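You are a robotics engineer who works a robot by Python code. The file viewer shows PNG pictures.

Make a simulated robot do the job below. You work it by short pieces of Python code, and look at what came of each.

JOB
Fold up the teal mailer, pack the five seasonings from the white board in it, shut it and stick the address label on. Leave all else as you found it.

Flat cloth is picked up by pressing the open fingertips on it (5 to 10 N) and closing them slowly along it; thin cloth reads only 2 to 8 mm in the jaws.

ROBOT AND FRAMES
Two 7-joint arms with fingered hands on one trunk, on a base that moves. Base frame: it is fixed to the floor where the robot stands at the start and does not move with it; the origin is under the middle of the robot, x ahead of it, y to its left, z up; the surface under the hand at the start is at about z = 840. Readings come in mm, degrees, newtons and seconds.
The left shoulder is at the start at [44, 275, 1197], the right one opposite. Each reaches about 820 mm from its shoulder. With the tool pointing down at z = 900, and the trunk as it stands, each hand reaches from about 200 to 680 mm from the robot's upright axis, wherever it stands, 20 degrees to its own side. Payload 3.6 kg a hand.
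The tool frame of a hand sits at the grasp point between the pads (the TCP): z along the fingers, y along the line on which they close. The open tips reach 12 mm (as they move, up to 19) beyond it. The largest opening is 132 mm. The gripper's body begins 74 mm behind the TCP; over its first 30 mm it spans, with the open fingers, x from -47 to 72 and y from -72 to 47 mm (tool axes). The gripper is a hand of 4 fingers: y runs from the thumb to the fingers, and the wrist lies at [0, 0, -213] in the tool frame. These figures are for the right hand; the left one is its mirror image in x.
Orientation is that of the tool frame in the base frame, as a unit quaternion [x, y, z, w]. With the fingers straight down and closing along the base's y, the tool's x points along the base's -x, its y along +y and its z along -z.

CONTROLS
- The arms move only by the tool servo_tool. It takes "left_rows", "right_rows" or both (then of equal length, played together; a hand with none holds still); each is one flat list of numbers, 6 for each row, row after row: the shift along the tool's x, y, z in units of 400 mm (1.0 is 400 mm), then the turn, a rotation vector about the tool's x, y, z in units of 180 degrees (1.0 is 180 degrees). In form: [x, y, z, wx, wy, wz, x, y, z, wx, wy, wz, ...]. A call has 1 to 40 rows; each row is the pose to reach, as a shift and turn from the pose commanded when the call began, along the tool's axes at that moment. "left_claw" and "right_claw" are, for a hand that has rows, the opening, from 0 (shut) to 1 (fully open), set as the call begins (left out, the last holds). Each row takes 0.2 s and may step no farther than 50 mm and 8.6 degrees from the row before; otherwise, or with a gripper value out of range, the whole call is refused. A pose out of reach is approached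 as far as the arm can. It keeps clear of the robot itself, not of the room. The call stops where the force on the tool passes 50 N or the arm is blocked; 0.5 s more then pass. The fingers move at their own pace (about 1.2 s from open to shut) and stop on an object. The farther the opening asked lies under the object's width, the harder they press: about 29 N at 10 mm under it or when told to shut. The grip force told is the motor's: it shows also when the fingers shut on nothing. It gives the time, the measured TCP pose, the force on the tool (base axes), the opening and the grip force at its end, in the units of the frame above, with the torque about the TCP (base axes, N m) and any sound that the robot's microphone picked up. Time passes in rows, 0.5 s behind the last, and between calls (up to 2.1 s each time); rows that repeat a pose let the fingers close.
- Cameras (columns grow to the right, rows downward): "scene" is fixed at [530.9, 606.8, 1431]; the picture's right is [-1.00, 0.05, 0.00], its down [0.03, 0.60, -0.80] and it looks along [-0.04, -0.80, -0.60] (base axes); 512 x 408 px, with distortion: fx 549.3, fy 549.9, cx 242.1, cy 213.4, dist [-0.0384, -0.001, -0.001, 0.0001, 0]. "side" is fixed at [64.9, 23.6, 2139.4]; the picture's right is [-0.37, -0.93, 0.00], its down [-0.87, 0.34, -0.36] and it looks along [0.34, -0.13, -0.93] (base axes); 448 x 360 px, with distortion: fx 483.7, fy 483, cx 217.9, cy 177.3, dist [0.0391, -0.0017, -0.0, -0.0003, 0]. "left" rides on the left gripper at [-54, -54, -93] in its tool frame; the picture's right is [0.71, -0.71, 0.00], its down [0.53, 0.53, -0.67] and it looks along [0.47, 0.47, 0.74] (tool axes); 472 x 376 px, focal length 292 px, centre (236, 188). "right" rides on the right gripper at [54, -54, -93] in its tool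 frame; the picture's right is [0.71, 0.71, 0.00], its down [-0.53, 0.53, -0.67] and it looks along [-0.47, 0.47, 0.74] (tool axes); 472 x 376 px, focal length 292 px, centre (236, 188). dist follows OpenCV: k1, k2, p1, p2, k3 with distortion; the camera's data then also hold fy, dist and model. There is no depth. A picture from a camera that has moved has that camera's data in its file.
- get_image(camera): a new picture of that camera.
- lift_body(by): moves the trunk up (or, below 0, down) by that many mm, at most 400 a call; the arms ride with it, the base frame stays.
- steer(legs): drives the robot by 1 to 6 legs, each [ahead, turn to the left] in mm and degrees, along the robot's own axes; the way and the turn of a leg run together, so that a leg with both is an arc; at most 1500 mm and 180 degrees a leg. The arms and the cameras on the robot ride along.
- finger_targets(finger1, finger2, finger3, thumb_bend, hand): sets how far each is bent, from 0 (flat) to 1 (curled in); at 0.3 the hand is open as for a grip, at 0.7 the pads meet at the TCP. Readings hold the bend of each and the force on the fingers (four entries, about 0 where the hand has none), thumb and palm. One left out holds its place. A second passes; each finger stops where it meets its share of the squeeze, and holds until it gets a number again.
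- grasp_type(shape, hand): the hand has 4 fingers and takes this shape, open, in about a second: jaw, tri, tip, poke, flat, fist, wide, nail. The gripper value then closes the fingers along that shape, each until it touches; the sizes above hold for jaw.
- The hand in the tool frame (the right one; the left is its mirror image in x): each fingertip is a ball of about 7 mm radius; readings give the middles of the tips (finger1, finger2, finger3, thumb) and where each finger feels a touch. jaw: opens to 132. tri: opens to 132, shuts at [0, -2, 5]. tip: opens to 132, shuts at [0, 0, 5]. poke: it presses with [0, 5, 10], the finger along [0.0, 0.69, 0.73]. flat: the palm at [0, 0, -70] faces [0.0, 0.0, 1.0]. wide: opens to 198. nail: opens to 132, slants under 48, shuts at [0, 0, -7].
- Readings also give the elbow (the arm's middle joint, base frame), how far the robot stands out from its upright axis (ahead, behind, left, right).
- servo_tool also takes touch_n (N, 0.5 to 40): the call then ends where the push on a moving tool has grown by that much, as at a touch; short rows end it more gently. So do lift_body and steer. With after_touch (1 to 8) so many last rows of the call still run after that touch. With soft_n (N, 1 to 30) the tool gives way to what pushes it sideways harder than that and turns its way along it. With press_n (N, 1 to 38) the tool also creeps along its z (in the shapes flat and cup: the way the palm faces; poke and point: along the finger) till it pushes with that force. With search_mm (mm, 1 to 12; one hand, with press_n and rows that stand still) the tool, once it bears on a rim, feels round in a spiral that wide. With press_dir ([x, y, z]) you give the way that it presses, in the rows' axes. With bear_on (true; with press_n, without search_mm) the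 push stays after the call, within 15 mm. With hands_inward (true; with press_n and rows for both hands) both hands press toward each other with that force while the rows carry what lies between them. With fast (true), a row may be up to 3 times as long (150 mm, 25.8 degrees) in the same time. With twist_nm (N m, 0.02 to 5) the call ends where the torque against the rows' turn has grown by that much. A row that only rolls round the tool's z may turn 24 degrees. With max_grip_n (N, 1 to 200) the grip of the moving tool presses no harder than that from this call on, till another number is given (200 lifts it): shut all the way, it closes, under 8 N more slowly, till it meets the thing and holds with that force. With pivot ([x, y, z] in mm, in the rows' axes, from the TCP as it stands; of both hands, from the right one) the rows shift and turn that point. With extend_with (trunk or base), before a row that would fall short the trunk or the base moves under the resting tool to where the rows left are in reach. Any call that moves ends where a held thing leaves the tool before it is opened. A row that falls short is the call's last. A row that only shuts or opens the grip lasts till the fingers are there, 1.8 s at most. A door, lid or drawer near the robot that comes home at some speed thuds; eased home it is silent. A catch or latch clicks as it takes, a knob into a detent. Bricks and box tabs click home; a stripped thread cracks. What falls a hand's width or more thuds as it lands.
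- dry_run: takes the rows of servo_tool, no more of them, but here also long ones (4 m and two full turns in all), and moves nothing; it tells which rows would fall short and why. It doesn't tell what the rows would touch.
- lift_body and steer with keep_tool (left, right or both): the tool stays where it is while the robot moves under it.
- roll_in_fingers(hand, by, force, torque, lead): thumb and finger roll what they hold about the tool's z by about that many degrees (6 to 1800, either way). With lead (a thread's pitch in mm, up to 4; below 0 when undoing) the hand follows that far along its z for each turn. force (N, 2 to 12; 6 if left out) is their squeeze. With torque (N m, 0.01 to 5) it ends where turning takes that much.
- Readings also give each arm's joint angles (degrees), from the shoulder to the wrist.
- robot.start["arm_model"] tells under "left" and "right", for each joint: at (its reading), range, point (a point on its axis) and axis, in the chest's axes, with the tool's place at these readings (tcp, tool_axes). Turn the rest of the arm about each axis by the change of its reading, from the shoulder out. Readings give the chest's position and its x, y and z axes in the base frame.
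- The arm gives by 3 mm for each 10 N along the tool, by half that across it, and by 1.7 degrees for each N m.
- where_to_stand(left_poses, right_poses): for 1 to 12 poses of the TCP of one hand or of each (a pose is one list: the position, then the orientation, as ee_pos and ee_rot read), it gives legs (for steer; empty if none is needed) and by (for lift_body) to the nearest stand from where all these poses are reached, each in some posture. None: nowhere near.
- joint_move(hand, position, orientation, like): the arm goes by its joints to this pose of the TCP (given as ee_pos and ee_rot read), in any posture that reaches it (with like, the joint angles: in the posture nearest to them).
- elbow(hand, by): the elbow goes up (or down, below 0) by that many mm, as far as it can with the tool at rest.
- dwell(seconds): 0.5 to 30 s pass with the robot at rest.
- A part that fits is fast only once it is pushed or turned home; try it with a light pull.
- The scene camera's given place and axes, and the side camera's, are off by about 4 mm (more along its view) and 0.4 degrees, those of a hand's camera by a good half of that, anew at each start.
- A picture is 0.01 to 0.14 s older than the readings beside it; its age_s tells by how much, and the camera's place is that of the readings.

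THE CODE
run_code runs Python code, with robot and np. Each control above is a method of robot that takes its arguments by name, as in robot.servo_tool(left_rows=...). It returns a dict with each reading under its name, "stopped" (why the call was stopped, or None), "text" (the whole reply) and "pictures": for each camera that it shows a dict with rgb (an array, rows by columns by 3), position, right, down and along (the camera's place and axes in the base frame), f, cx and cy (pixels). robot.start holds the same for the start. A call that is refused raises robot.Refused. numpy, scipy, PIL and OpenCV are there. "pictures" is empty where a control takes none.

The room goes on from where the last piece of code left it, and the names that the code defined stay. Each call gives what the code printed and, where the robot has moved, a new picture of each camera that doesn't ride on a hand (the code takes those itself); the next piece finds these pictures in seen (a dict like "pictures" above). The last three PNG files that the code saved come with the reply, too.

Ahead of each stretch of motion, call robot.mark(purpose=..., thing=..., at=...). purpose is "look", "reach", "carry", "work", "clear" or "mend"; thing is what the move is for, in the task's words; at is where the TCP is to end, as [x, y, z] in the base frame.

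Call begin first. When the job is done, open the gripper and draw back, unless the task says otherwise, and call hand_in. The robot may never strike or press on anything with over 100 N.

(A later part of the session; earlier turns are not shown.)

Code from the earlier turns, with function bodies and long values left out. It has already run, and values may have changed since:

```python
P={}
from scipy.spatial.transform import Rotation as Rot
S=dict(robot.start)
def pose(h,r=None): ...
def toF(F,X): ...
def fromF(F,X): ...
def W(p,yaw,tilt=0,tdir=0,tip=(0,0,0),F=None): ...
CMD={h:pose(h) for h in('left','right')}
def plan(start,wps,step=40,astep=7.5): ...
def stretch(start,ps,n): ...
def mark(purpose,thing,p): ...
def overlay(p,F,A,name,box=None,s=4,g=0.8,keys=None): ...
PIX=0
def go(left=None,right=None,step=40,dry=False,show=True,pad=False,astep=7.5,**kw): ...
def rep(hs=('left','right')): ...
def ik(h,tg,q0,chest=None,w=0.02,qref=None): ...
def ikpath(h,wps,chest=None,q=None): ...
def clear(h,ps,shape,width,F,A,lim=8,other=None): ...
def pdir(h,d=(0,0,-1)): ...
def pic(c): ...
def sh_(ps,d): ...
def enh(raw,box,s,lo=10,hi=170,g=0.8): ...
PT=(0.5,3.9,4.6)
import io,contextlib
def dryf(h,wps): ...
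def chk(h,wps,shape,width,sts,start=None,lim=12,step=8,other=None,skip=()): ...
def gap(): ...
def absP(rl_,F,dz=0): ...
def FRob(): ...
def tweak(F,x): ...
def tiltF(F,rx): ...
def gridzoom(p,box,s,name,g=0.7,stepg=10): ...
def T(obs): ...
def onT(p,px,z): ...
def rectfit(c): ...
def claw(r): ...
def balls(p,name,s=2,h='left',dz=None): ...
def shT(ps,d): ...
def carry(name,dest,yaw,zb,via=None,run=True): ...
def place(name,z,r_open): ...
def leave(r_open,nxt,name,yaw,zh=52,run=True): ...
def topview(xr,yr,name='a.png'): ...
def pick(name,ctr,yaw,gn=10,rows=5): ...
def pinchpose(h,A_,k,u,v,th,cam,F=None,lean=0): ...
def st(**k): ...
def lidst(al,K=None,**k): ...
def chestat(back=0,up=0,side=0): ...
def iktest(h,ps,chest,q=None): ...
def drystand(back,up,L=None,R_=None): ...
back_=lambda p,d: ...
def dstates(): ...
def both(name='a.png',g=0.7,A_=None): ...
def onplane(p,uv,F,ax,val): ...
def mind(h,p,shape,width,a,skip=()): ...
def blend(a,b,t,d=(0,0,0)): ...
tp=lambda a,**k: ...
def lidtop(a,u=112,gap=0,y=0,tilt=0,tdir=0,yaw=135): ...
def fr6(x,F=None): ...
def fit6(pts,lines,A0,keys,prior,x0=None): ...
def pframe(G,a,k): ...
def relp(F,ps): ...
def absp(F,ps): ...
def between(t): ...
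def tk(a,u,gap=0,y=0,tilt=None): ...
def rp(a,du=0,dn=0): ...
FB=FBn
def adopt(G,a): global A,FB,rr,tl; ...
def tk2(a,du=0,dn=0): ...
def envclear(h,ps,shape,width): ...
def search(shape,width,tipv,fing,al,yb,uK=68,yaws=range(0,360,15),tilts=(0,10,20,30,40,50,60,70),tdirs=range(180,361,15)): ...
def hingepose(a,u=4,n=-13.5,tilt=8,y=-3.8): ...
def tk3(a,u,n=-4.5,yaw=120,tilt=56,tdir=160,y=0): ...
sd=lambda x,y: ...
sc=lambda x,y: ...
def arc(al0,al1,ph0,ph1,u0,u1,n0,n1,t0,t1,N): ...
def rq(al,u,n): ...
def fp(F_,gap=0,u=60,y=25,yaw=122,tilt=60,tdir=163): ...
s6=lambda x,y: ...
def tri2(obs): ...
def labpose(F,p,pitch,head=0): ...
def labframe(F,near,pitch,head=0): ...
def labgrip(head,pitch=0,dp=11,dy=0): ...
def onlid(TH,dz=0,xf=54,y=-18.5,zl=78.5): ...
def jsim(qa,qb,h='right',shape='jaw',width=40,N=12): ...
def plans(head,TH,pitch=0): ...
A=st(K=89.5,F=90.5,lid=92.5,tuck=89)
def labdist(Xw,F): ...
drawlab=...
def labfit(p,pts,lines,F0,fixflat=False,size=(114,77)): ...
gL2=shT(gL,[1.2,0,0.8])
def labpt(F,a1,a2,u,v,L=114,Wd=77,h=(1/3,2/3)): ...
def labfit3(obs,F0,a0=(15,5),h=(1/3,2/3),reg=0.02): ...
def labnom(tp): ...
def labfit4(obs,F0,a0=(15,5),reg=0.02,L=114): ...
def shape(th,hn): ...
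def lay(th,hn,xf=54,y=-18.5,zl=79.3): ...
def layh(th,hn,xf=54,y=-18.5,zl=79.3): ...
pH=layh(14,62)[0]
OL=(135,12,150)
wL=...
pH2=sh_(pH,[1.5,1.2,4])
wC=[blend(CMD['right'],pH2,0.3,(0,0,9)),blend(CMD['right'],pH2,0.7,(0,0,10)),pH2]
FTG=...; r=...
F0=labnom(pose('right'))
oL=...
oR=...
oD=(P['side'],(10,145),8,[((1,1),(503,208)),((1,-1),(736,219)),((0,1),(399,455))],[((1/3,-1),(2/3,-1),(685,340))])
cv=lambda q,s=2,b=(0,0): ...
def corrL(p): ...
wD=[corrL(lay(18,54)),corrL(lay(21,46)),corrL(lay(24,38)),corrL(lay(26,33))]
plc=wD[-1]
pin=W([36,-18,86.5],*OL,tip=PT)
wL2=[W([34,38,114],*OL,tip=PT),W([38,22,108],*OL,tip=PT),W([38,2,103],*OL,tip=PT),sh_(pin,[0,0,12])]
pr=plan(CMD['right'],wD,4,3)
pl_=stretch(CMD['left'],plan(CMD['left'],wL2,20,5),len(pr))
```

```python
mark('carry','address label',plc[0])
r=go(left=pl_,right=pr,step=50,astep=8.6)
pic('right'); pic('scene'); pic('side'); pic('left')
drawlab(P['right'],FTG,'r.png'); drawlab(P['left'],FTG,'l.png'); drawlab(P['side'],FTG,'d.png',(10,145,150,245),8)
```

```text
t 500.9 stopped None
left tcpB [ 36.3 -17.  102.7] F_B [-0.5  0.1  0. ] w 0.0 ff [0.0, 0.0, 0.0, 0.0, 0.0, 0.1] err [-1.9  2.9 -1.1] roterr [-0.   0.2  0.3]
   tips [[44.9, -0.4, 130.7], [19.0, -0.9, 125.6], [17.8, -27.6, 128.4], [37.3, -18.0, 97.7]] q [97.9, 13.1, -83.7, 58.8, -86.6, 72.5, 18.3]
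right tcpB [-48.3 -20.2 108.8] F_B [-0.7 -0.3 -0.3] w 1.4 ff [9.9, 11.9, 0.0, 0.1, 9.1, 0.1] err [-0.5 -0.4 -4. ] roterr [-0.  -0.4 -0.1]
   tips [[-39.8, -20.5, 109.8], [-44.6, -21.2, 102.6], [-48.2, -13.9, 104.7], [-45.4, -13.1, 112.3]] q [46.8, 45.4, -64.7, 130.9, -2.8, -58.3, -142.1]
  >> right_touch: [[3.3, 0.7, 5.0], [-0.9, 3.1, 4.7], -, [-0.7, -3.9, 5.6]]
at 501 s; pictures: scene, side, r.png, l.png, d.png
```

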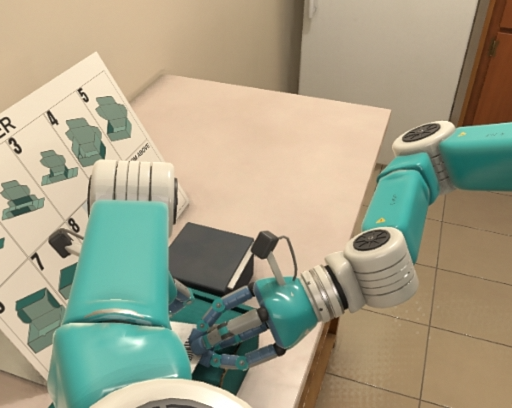

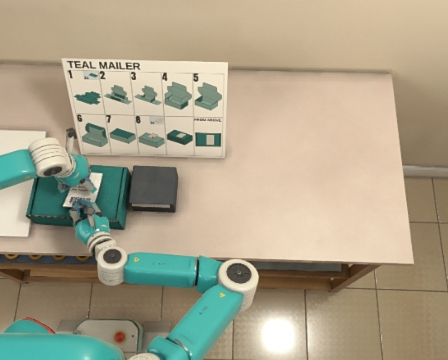

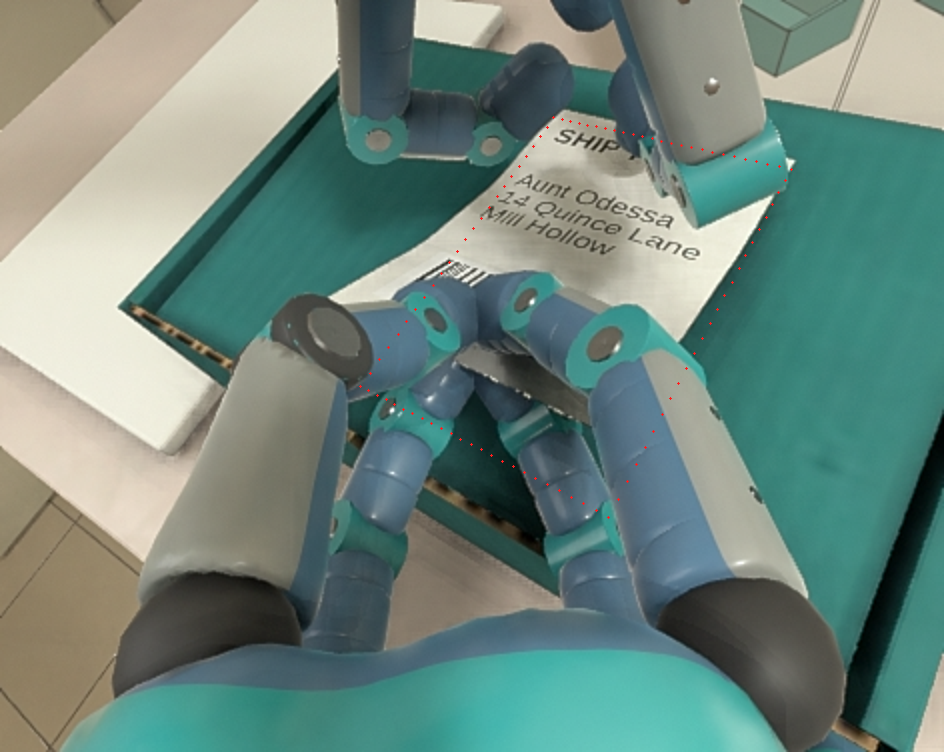

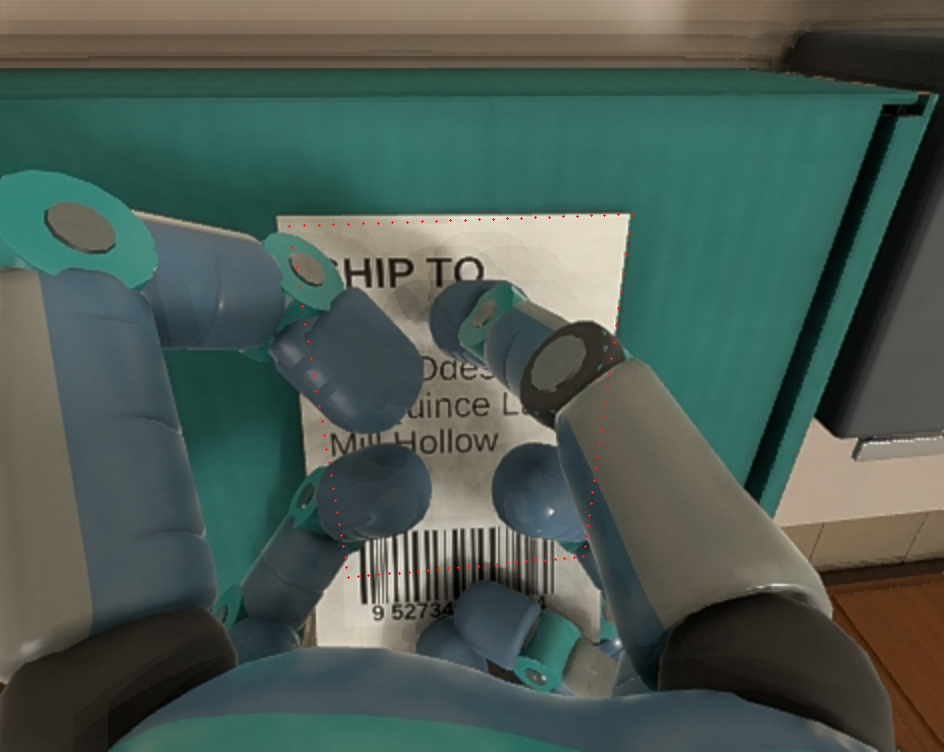

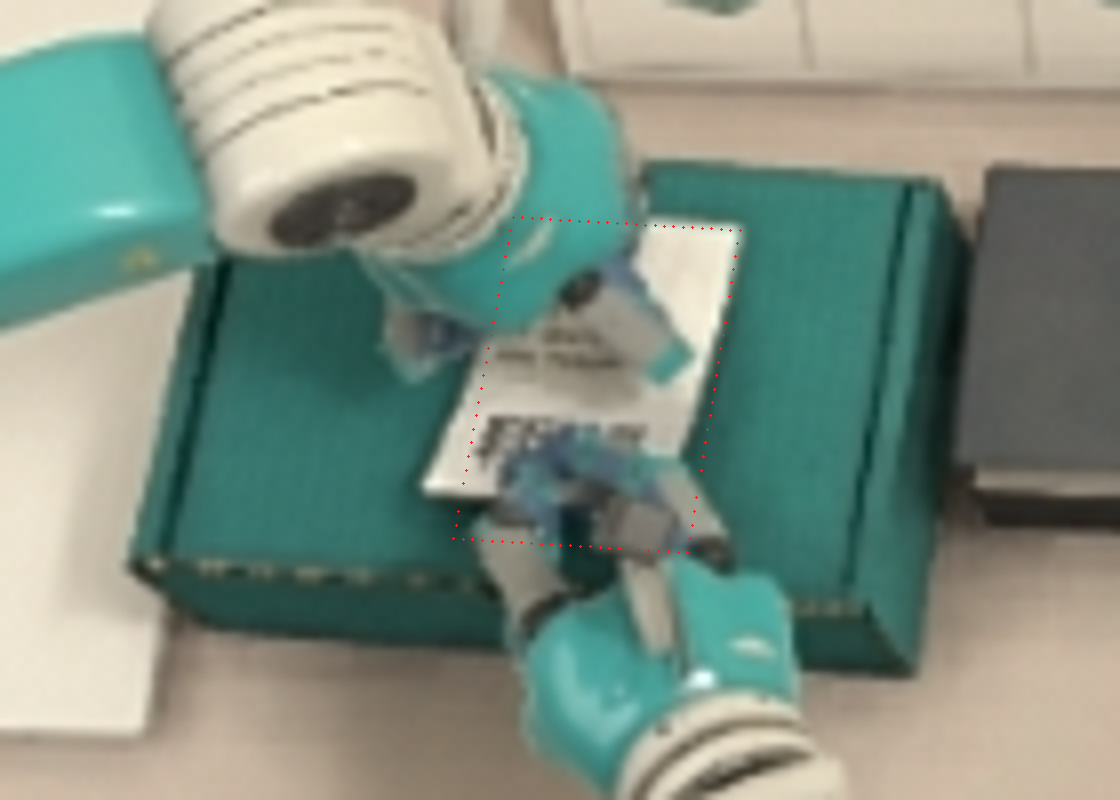

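```python
mark('work','address label',pin[0])
c=CMD['left']
r=go(left=[c]*7,press_n=7,press_dir=pdir('left'),bear_on=True)
print([l for l in S['text'].split('\n')][:3])
pic('right'); pic('left'); pic('side')
drawlab(P['right'],FTG,'r.png'); drawlab(P['left'],FTG,'l.png')
rep(['right'])
```

```text
t 502.8 stopped None
left tcpB [ 37.1 -18.   92.8] F_B [ 1.3 -1.1  7. ] w 0.0 ff [0.0, 0.0, 0.1, 0.0, 7.4, 0.1] err [ 0.  -0.1  2. ] roterr [0. 0. 0.]
   tips [[45.6, -1.4, 120.8], [19.7, -2.0, 115.8], [18.6, -28.7, 118.4], [38.1, -19.0, 87.8]] q [97.0, 12.5, -84.2, 58.2, -87.2, 71.8, 18.2]
  >> left_touch: [-, -, -, [3.9, 0.9, 13.5]]
['time: 502.8', 'left_ee_pos: [630.8, 177.2, 932.8]', 'left_ee_rot: [-0.176, 0.979, -0.093, 0.044]']
t 502.8 stopped None
right tcpB [-48.5 -20.7 108.8] F_B [ 0.3 -0.2  0.2] w 1.2 ff [9.4, 12.0, 0.0, 0.0, 9.4, 0.1] err [-0.7 -0.9 -4. ] roterr [-0.  -0.4 -0.1]
   tips [[-40.0, -21.0, 109.8], [-44.8, -21.7, 102.6], [-48.5, -14.3, 104.7], [-45.6, -13.5, 112.3]] q [46.7, 45.5, -64.7, 130.9, -2.9, -58.3, -142.1]
  >> right_touch: [[3.2, 1.0, 4.6], [0.5, 2.8, 4.6], -, [-1.1, -4.5, 4.1]]
at 503 s; pictures: scene, side, r.png, l.png
```

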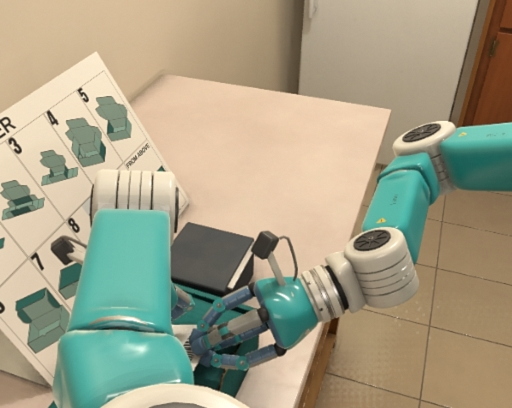

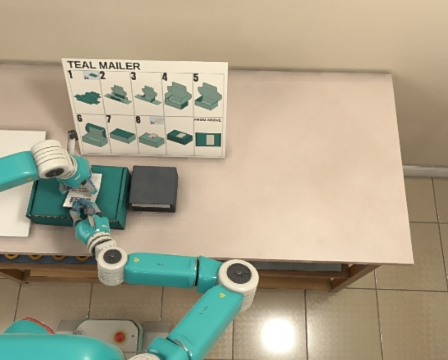

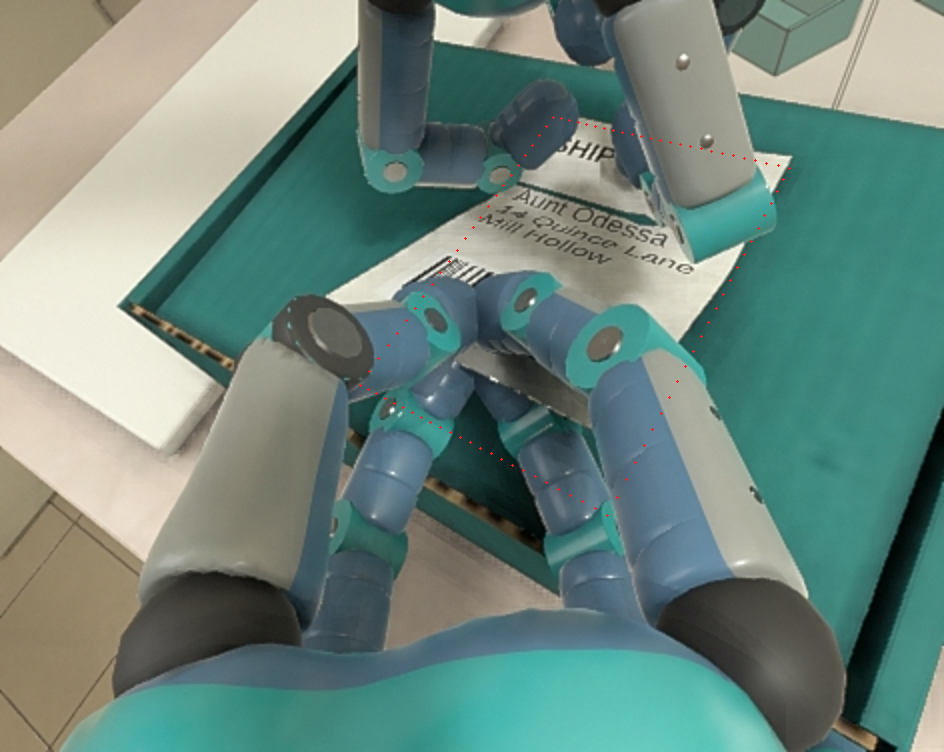

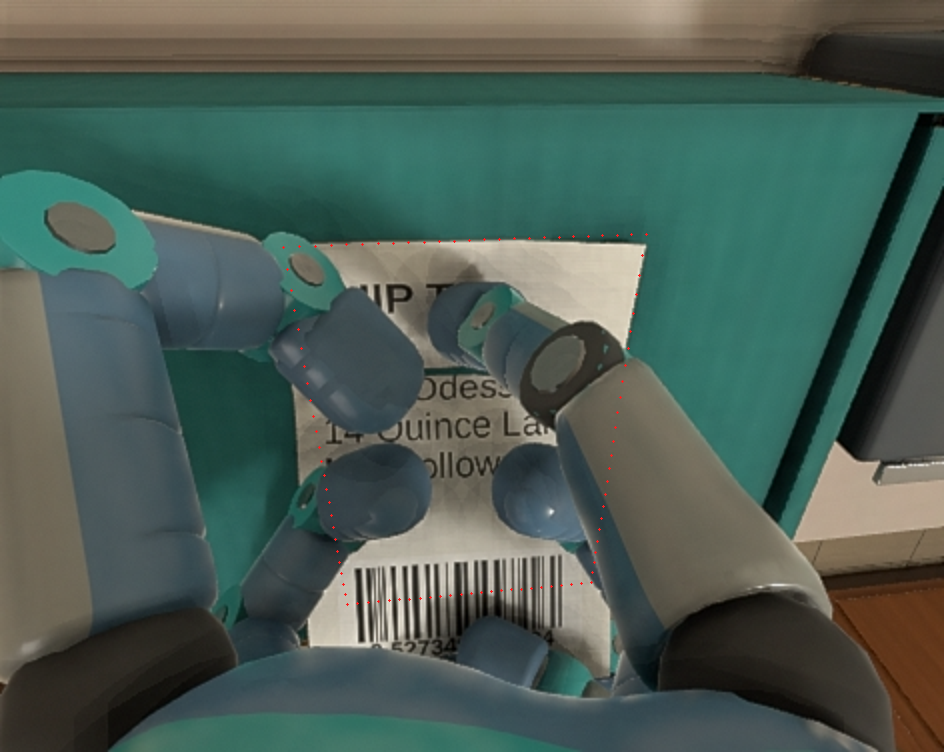

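```python
enh(P['left'],(130,105,340,260),5,0,255,1.0).save('l.png')
enh(P['right'],(200,45,410,160),5,0,255,1.0).save('r.png')
```

```text
at 503 s; pictures: l.png, r.png
```

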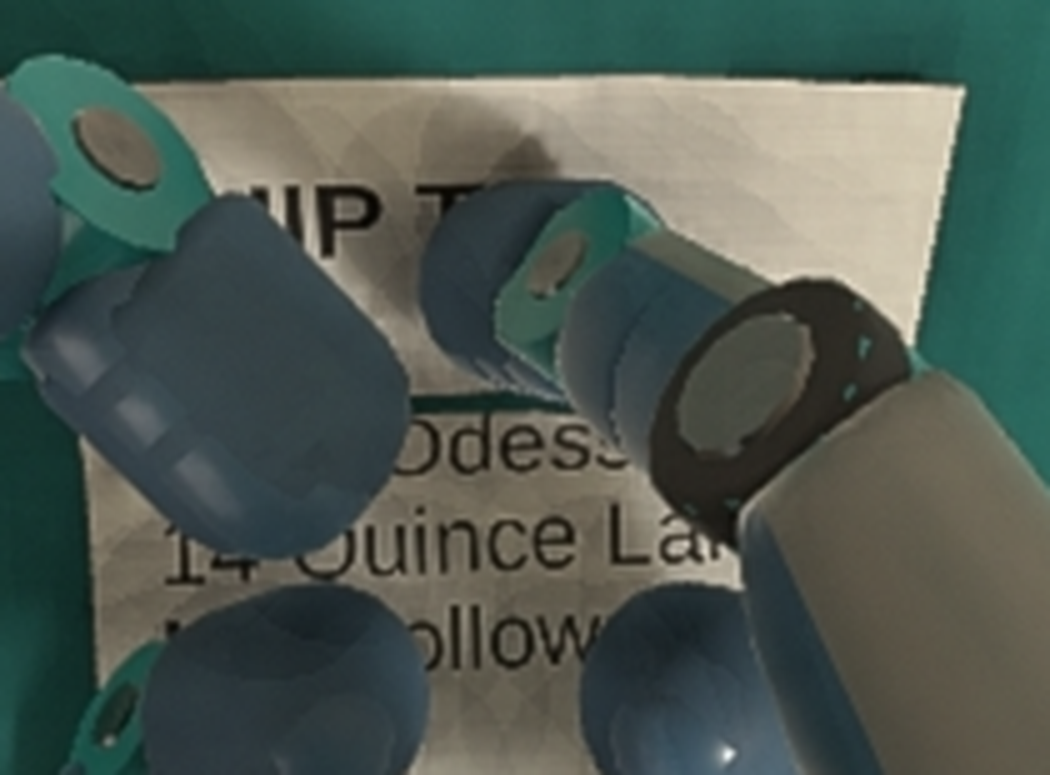

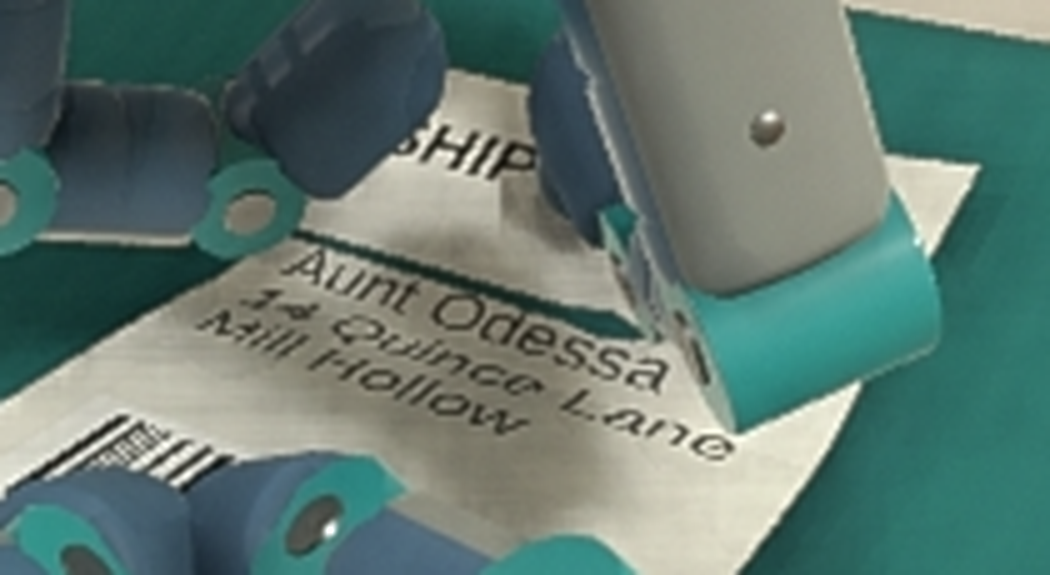

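```python
c=CMD['right']
b1=sh_(back_(c,30),[0,0,0])
Rr=c[1]
b2=(fromF(FB,[-105,-85,148]),Rr); b3=(fromF(FB,[-120,-175,170]),blend(c,gL2,0.3)[1])
print(toF(FB,b1[0]))
tb=lambda p:sh_(p,[-0.7,-0.9,-4])
chk('right',[tb(b1)],'jaw',16,A,start=tb(c),lim=30,other=(pose('left'),'poke',0))
chk('right',[tb(b2)],'jaw',60,A,start=tb(b1),lim=30,other=(pose('left'),'poke',0))
chk('right',[tb(b3)],'jaw',132,A,start=tb(b2),lim=30,other=(pose('left'),'poke',0))
print(dryf('right',[b1,b2,b3])); ikpath('right',[b1,b2,b3])
```

```text
[-70.3 -37.  122.7]
0 [-71. -38. 119.] F/f2a:6 F/f2b:6 lid/f2b:11 tuck/f2b:11 lid/f2a:12 tuck/f2a:12 lid/f2c:13 F/f2c:14 F/f2T:18
0 [-106.  -86.  144.] F/f2T:4 F/f2c:4 F/f2b:5 lid/f2T:8 lid/f2c:8 tuck/f2T:8 tuck/f2c:8 iR/f2T:27 iR/f2c:27 rR/f2T:28 rR/f2c:30
0 [-121. -176.  166.] sR/f2T:16 F/f2T:18 table/f2T:18 eFR/f2T:19 rR/f2T:19 iR/f2T:23 sR/f2c:24 table/f2c:26
right hand would fall short: row 3, 4, 5, 6 (row 3: joint 4 at its end (1 is at the shoulder); short by 28.0 mm and 0.0 degrees; the last pose is in reach with the trunk moved by 100.0 mm; with extend_with the robot looks for a place from which the rows are in reach)
0 [  55.   53.  -74.  137.   -5.  -61. -131.] err 0 0 elbow [-254.  183.  210.]
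1 [  22.   47.  -38.  141.   14.  -52. -169.] err 26 4 elbow [-366.  171.  106.]
2 [   1.   70.  -20.  141.   18.  -19. -169.] err 28 8 elbow [-468.   93.  188.]
at 503 s; pictures: scene, side
```

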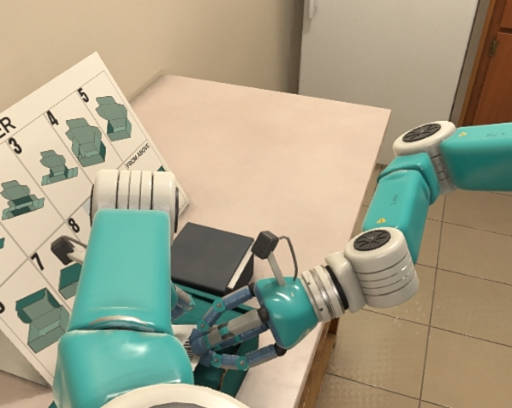

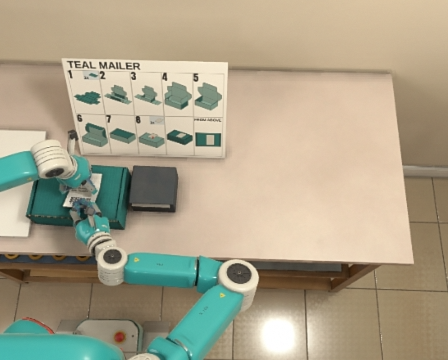

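```python
RW=lambda p,head,pitch:W(p,225+head,90-pitch,180+head)
print(np.degrees(Rot.from_matrix(RW([0,0,0],35,26)[1]@c[1].T).magnitude()))
b2=RW([-76,-85,155],35,34); b3=RW([-66,-185,195],33,44)
chk('right',[tb(b2)],'jaw',50,A,start=tb(b1),lim=30,other=(pose('left'),'poke',0))
chk('right',[tb(b3)],'jaw',132,A,start=tb(b2),lim=40,other=(pose('left'),'poke',0))
print(dryf('right',[b1,b2,b3])); ikpath('right',[b1,b2,b3])
for x,y in((-52,-48),(-52,-18),(46,-48)):
    p=W([x,y,85],*OL,tip=PT); q,e,a=ik('left',p,np.array(S['left_joint angles']),None)
    print(x,y,np.round(q),round(e),clear('left',p,'poke',0,FB,A,60,(b3,'jaw',132)))
```

```text
15.31401479402708
0 [-77. -86. 151.] F/f2b:9 F/f2c:10 F/f2T:11 lid/f2T:13 lid/f2c:14 tuck/f2T:14 tuck/f2c:14 iR/f2b:28 rR/f2b:28
0 [ -67. -186.  191.] table/f2T:12 table/f2c:20 table/f2b:28 rR/f2T:33 sR/f2T:33 F/f2T:37 eFR/f2T:39
every row is in reach
0 [  55.   53.  -74.  137.   -5.  -61. -131.] err 0 0 elbow [-254.  183.  210.]
1 [  48.   54.  -47.  141.   32.  -72. -169.] err 4 1 elbow [-273.  167.  203.]
2 [  77.   87.  -70.  141.   61.  -50. -169.] err 0 0 elbow [-344.  105.  380.]
-52 -48 [100.  14. -87.  78. -89.  69.  38.] 0 lid/thT:2 lid/thc:11 tuck/thT:16 F/f2b:18 F/thT:18 F/f2c:20 lid/thb:21
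-52 -18 [ 99.  19. -88.  84. -90.  69.  38.] 0 lid/thT:2 lid/thc:11 tuck/thT:16 F/f2b:18 F/thT:18 F/f2c:20 lid/thb:21
46 -48 [ 98.   3. -85.  42. -84.  72.  11.] 0 lid/thT:-2 lid/thc:8 lid/thb:17 lid/f2b:19 K/thT:21 lid/f2c:21 K/thc:22
at 503 s; pictures: scene, side
```

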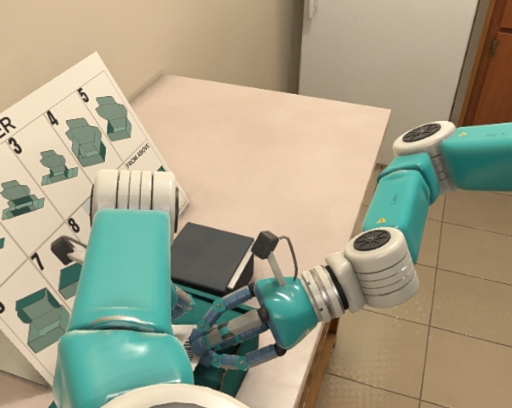

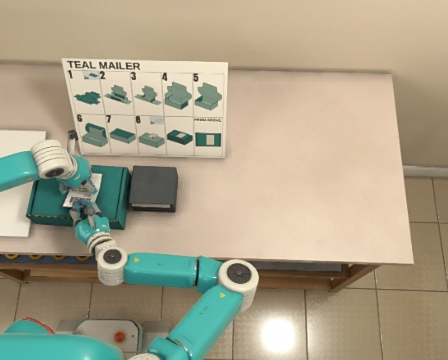

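```python
def turn(R,py,hz): return FB[1]@Rot.from_euler('z',hz,degrees=True).as_matrix()@Rot.from_euler('y',py,degrees=True).as_matrix()@FB[1].T@R
for pos,py,hz in [((-50,-180,180),0,0),((-50,-180,180),10,0),((-50,-190,185),15,10),((-45,-190,185),10,15),((-60,-190,190),25,10),((-60,-200,190),10,25)]:
    b3=(fromF(FB,pos),turn(Rr,py,hz)); b2=blend(b1,b3,0.35,(-2,0,12))
    print(pos,py,hz); ikpath('right',[b1,b2,b3])
```

```text
(-50, -180, 180) 0 0
0 [  55.   53.  -74.  137.   -5.  -61. -131.] err 0 0 elbow [-254.  183.  210.]
1 [  33.   54.  -44.  141.   13.  -56. -157.] err 1 0 elbow [-326.  154.  156.]
2 [  33.   82.  -42.  140.   18.  -33. -144.] err 0 0 elbow [-386.   85.  277.]
(-50, -180, 180) 10 0
0 [  55.   53.  -74.  137.   -5.  -61. -131.] err 0 0 elbow [-254.  183.  210.]
1 [  38.   57.  -47.  141.   16.  -56. -152.] err 0 0 elbow [-313.  148.  180.]
2 [  52.   88.  -59.  139.   32.  -30. -142.] err 0 0 elbow [-371.   88.  331.]
(-50, -190, 185) 15 10
0 [  55.   53.  -74.  137.   -5.  -61. -131.] err 0 0 elbow [-254.  183.  210.]
1 [  66.   71.  -77.  141.    8.  -45. -126.] err 0 0 elbow [-286.  132.  303.]
2 [ 110.   91. -124.  131.   20.   -4. -124.] err 0 0 elbow [-364.  114.  435.]
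(-45, -190, 185) 10 15
0 [  55.   53.  -74.  137.   -5.  -61. -131.] err 0 0 elbow [-254.  183.  210.]
1 [  65.   72.  -78.  140.    5.  -42. -125.] err 0 0 elbow [-289.  129.  303.]
2 [  96.   92. -111.  129.   -0.    1. -112.] err 0 0 elbow [-367.  104.  411.]
(-60, -190, 190) 25 10
0 [  55.   53.  -74.  137.   -5.  -61. -131.] err 0 0 elbow [-254.  183.  210.]
1 [  63.   71.  -72.  141.   17.  -45. -132.] err 0 0 elbow [-289.  130.  297.]
2 [ 130.   85. -144.  131.   77.   -1. -169.] err 4 2 elbow [-356.  140.  482.]
(-60, -200, 190) 10 25
0 [  55.   53.  -74.  137.   -5.  -61. -131.] err 0 0 elbow [-254.  183.  210.]
1 [  67.   74.  -80.  140.    4.  -36. -126.] err 0 0 elbow [-298.  123.  315.]
2 [  86.   95.  -98.  124.  -14.   17. -104.] err 0 0 elbow [-382.   96.  397.]
at 503 s; pictures: none, as the robot has not moved
```

```python
mark('clear','address label',b1[0])
r=go(right=[c,c,(*b1,7.5)],right_claw=16/132)
rep(['left'])
pic('right'); pic('left'); pic('side')
drawlab(P['right'],FTG,'r.png'); drawlab(P['left'],FTG,'l.png'); drawlab(P['side'],FTG,'d.png',(10,145,150,245),8)
```

```text
t 505.5 stopped None
right tcpB [-71.1 -37.3 120.6] F_B [ 0.4  0.3 -0.8] w 15.9 ff [0.1, 0.1, 0.0, 0.0, 0.0, 0.1] err [-0.8 -0.3 -2.1] roterr [-0.2 -0.3 -0.2]
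   tips [[-57.6, -43.5, 125.8], [-66.6, -42.3, 106.5], [-76.3, -26.2, 111.7], [-68.6, -26.6, 130.1]] q [44.7, 48.9, -63.2, 137.5, -2.3, -61.0, -142.8]
t 505.5 stopped None
left tcpB [ 36.8 -16.8  93.2] F_B [-1.2  0.7  6.3] w 0.0 ff [0.0, 0.0, 0.1, 0.0, 6.7, 0.0] err [-0.3  1.1  2.4] roterr [-0.1  0.1 -0. ]
   tips [[45.4, -0.2, 121.2], [19.4, -0.8, 116.2], [18.3, -27.5, 118.9], [37.8, -17.8, 88.2]] q [97.3, 12.6, -84.1, 58.4, -87.0, 72.1, 18.3]
  >> left_touch: [-, -, -, [4.6, 1.1, 13.3]]
at 505 s; pictures: scene, side, r.png, l.png, d.png
```

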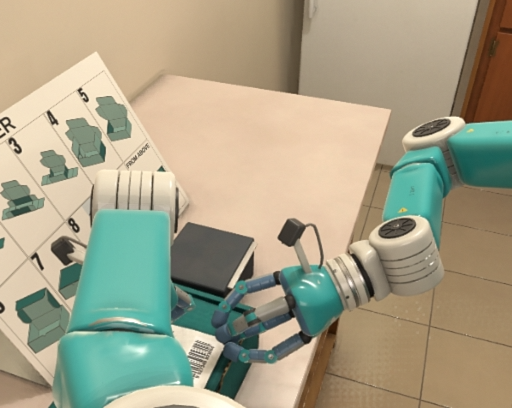

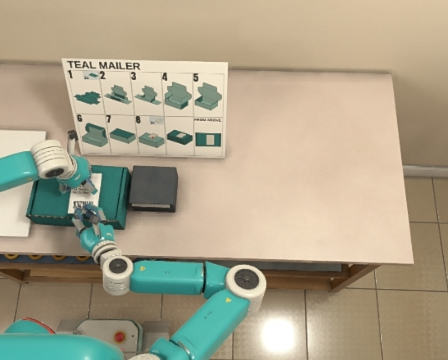

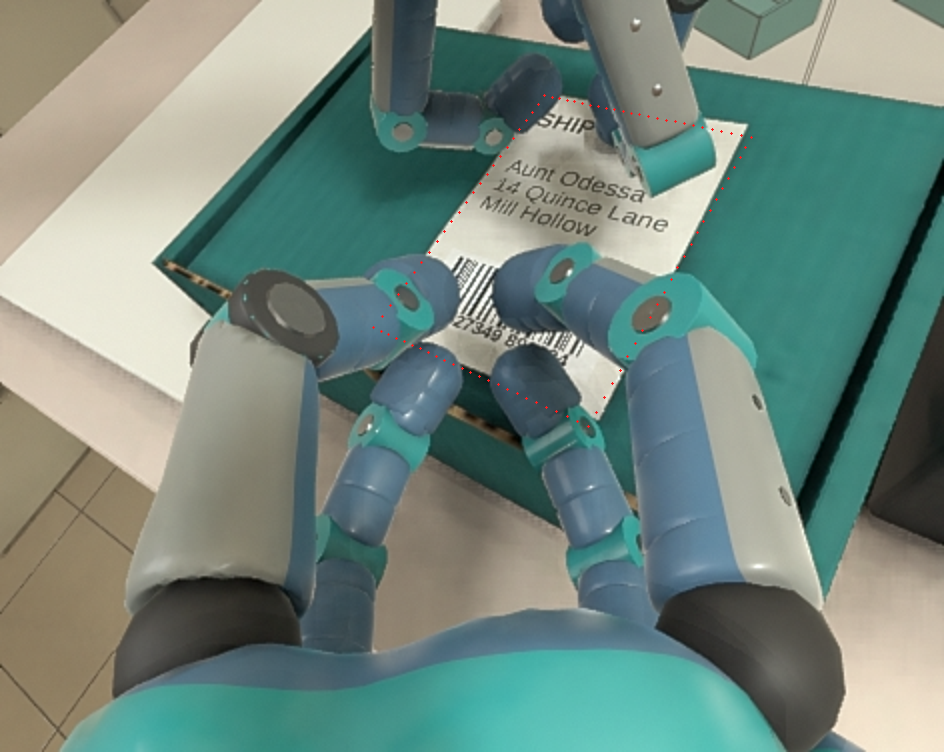

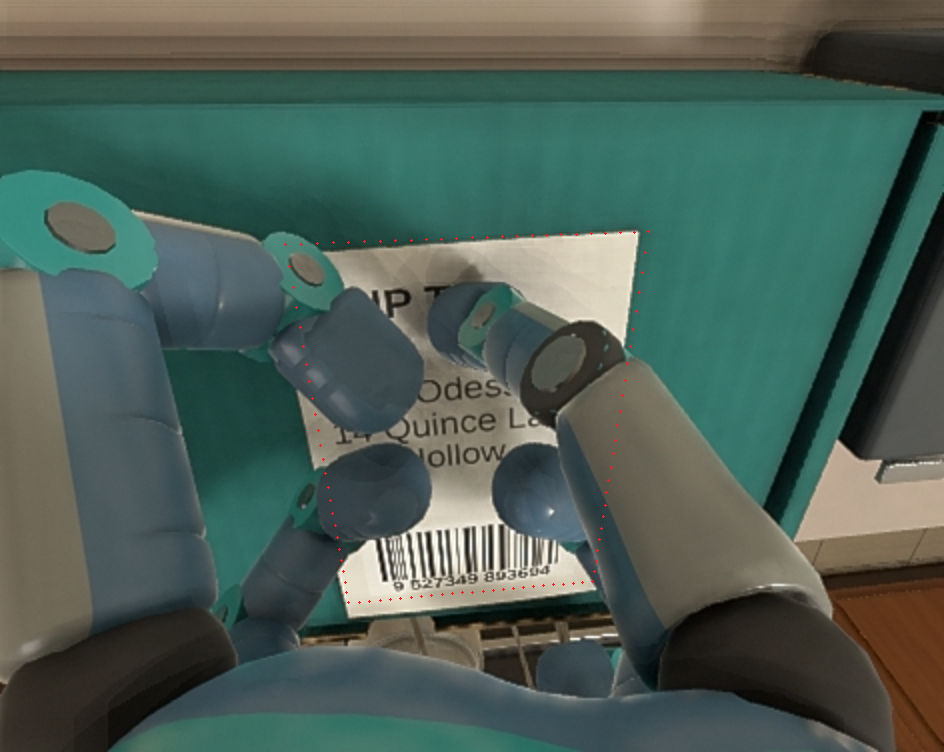

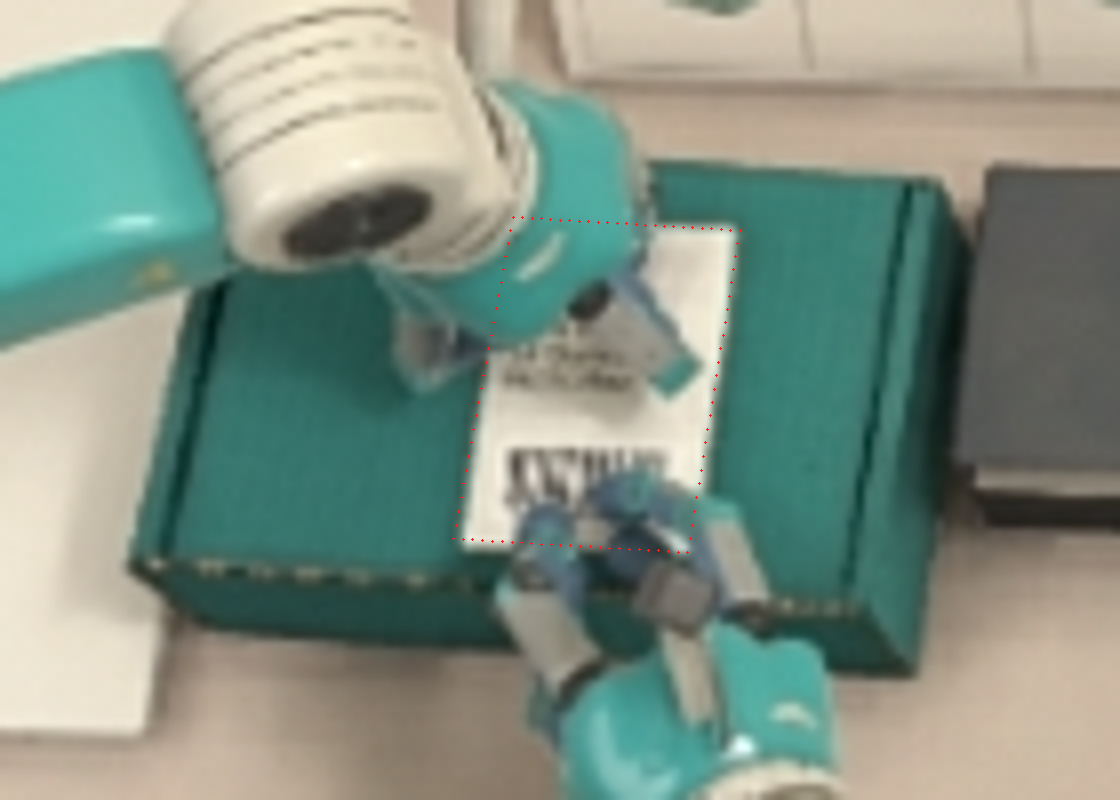

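```python
for nm,qs in (('left',[(638,231),(345,250),(349,617),(594,590)]),('right',[(748,125),(597,418),(430,250)])):
    print(nm,[onplane(P[nm],cv(q),FB,2,80 if q[1]<260 and nm=='left' or q[1]<130 else 77).round(1).tolist() for q in qs])
print('side',[onplane(P['side'],cv(q,8,(10,145)),FB,2,z).round(1).tolist() for q,z in (((735,229),80),((463,549),77))])
b3=(fromF(FB,(-42,-185,190)),turn(Rr,6,5)); b2=blend(b1,b3,0.35,(2,0,12))
chk('right',[tb(b2)],'jaw',16,A,start=tb(b1),lim=30,other=(pose('left'),'poke',0))
chk('right',[tb(b3)],'jaw',16,A,start=tb(b2),lim=40,other=(pose('left'),'poke',0))
d=dryf('right',[b2,b3]); print(d)
if d.startswith('every row'):
    mark('clear','address label',b3[0])
    r=go(right=[b2,b3],step=28)
    rep(['left'])
    pic('left'); pic('side'); pic('right')
    drawlab(P['left'],FTG,'l.png'); drawlab(P['side'],FTG,'d.png',(10,145,150,245),8); drawlab(P['right'],FTG,'r.png')
```

```text
left [[54.6, -54.1, 80.0], [52.7, 8.0, 80.0], [-69.4, 21.1, 77.0], [-66.9, -58.7, 77.0]]
right [[57.8, -54.3, 80.0], [-56.0, -57.4, 77.0], [-24.8, 21.9, 77.0]]
side [[54.1, -55.5, 80.0], [-62.7, 16.9, 77.0]]
0 [-59. -90. 154.] F/f2b:19 F/f2c:21 F/f2T:23 F/f2a:23 lid/f2b:24 tuck/f2b:24 lid/f2c:25 hand/f1T:29
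0 [ -43. -186.  186.] 
every row is in reach
t 507.4 stopped None
right tcpB [ -43.1 -184.7  186.8] F_B [ 0.3  0.4 -0.2] w 15.9 ff [0.0, 0.0, 0.1, 0.0, 0.0, 0.0] err [-1.1  0.3 -3.2] roterr [ 0.2 -0.4  0. ]
   tips [[-28.7, -189.6, 190.6], [-39.7, -189.3, 172.3], [-50.2, -174.1, 178.6], [-40.7, -173.8, 196.1]] q [52.3, 90.6, -59.2, 136.8, 31.0, -20.9, -145.8]
t 507.4 stopped None
left tcpB [ 36.6 -16.6  93.3] F_B [ 0.4 -0.3  7.6] w 0.0 ff [0.1, 0.0, 0.0, 0.1, 8.1, 0.0] err [-0.5  1.2  2.5] roterr [-0.1  0.1 -0. ]
   tips [[45.2, -0.0, 121.3], [19.2, -0.7, 116.3], [18.1, -27.3, 119.0], [37.6, -17.7, 88.3]] q [97.3, 12.7, -84.1, 58.4, -87.0, 72.1, 18.3]
  >> left_touch: [-, -, -, [3.6, 1.0, 12.2]]
at 507 s; pictures: scene, side, l.png, d.png, r.png
```

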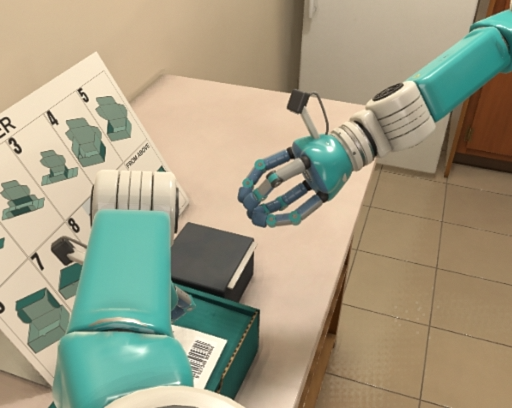

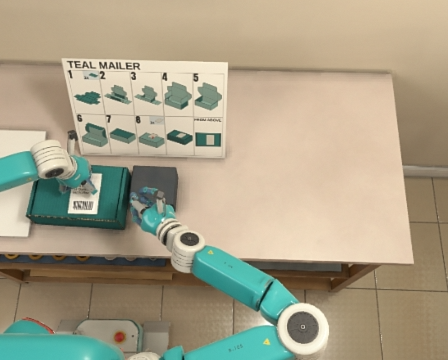

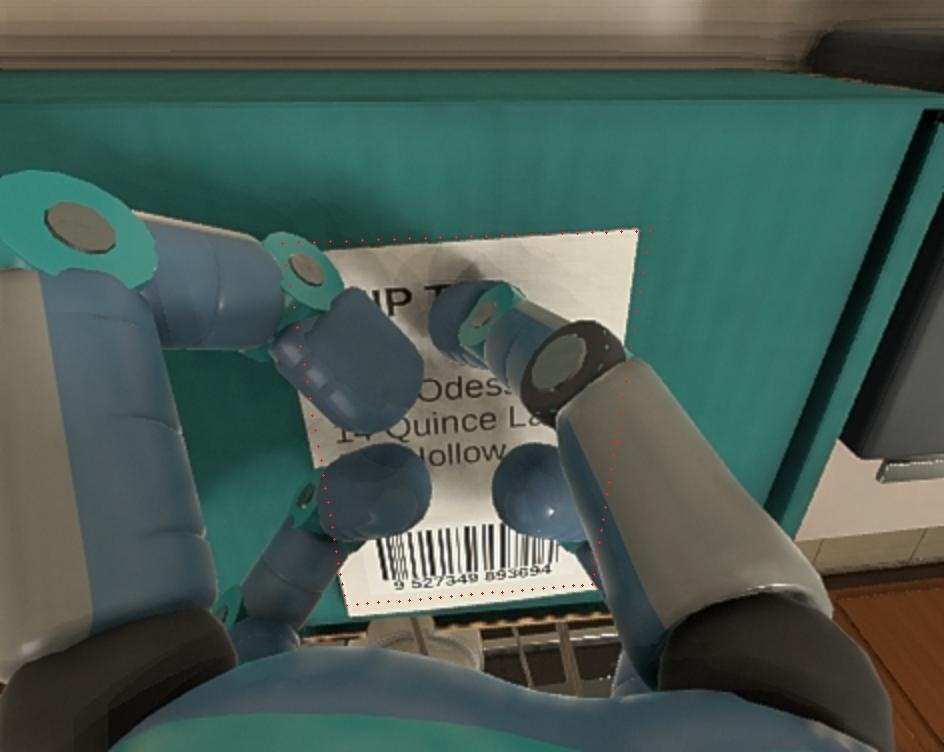

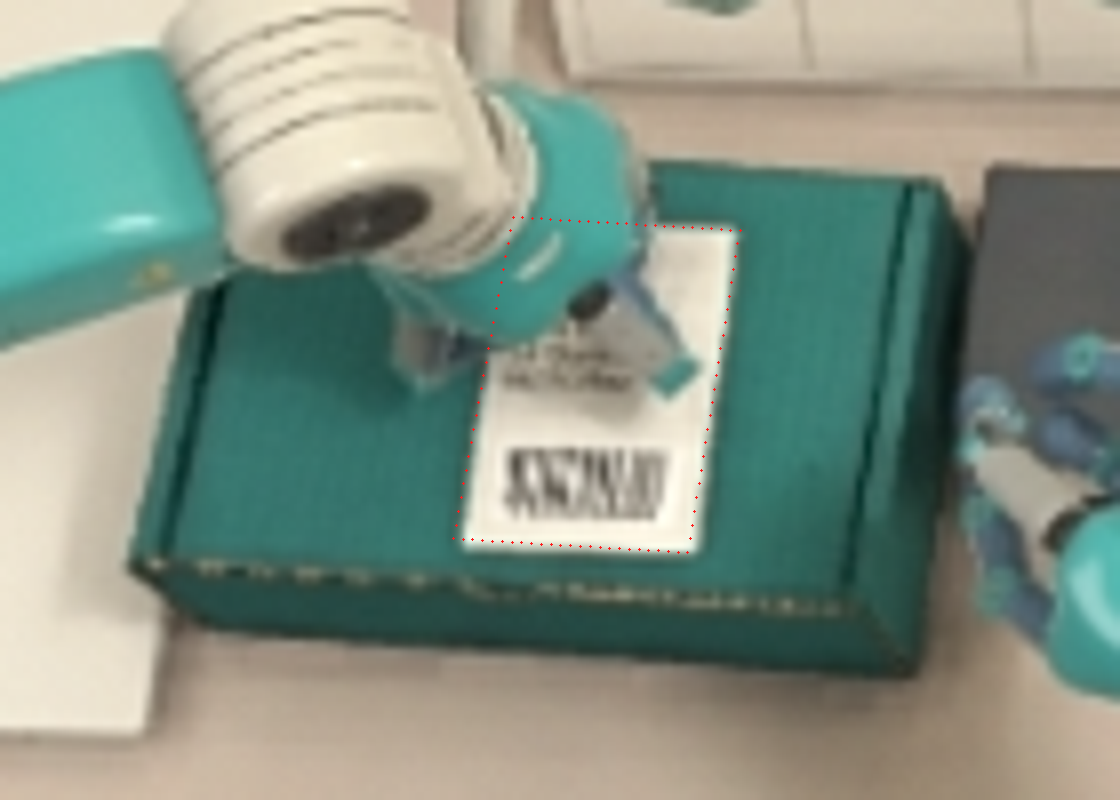

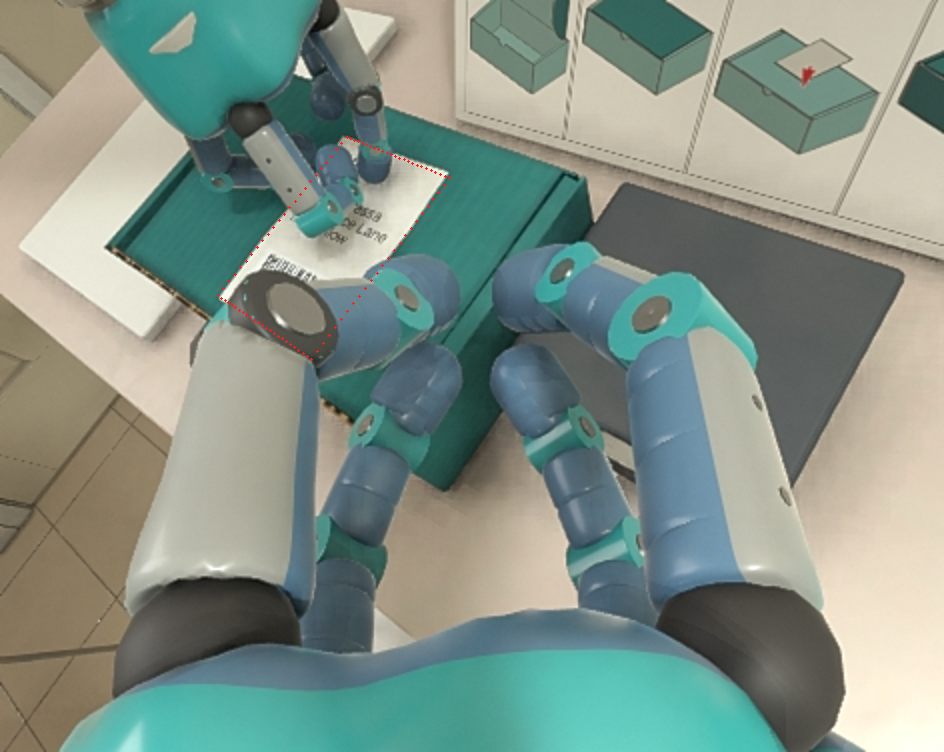

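```python
Pl0=P['left']; Ps0=P['side']; Pr0=P['right']
c=CMD['left']; e=sh_(c,[-14,0,-0.4])
mark('work','address label',e[0])
r=go(left=[(*e,3.5)],press_n=7,press_dir=pdir('left'),bear_on=True)
pic('left'); pic('side'); pic('right')
drawlab(P['left'],FTG,'l.png'); drawlab(P['side'],FTG,'d.png',(10,145,150,245),8); drawlab(P['right'],FTG,'r.png',(40,30,320,260),4)
```

```text
t 508.9 stopped None
left tcpB [ 24.6 -18.1  93.7] F_B [ 0.7 -0.3  5.4] w 0.0 ff [0.1, 0.1, 0.0, 0.1, 5.6, 0.0] err [-0.   0.   1.6] roterr [0. 0. 0.]
   tips [[33.0, -1.3, 121.7], [7.1, -2.0, 116.5], [6.0, -28.7, 119.3], [27.0, -19.7, 87.5]] q [97.5, 14.5, -84.5, 63.6, -87.9, 71.6, 22.0]
  >> left_touch: [-, -, -, [4.4, -3.1, 13.2]]
at 509 s; pictures: scene, side, l.png, d.png, r.png
```

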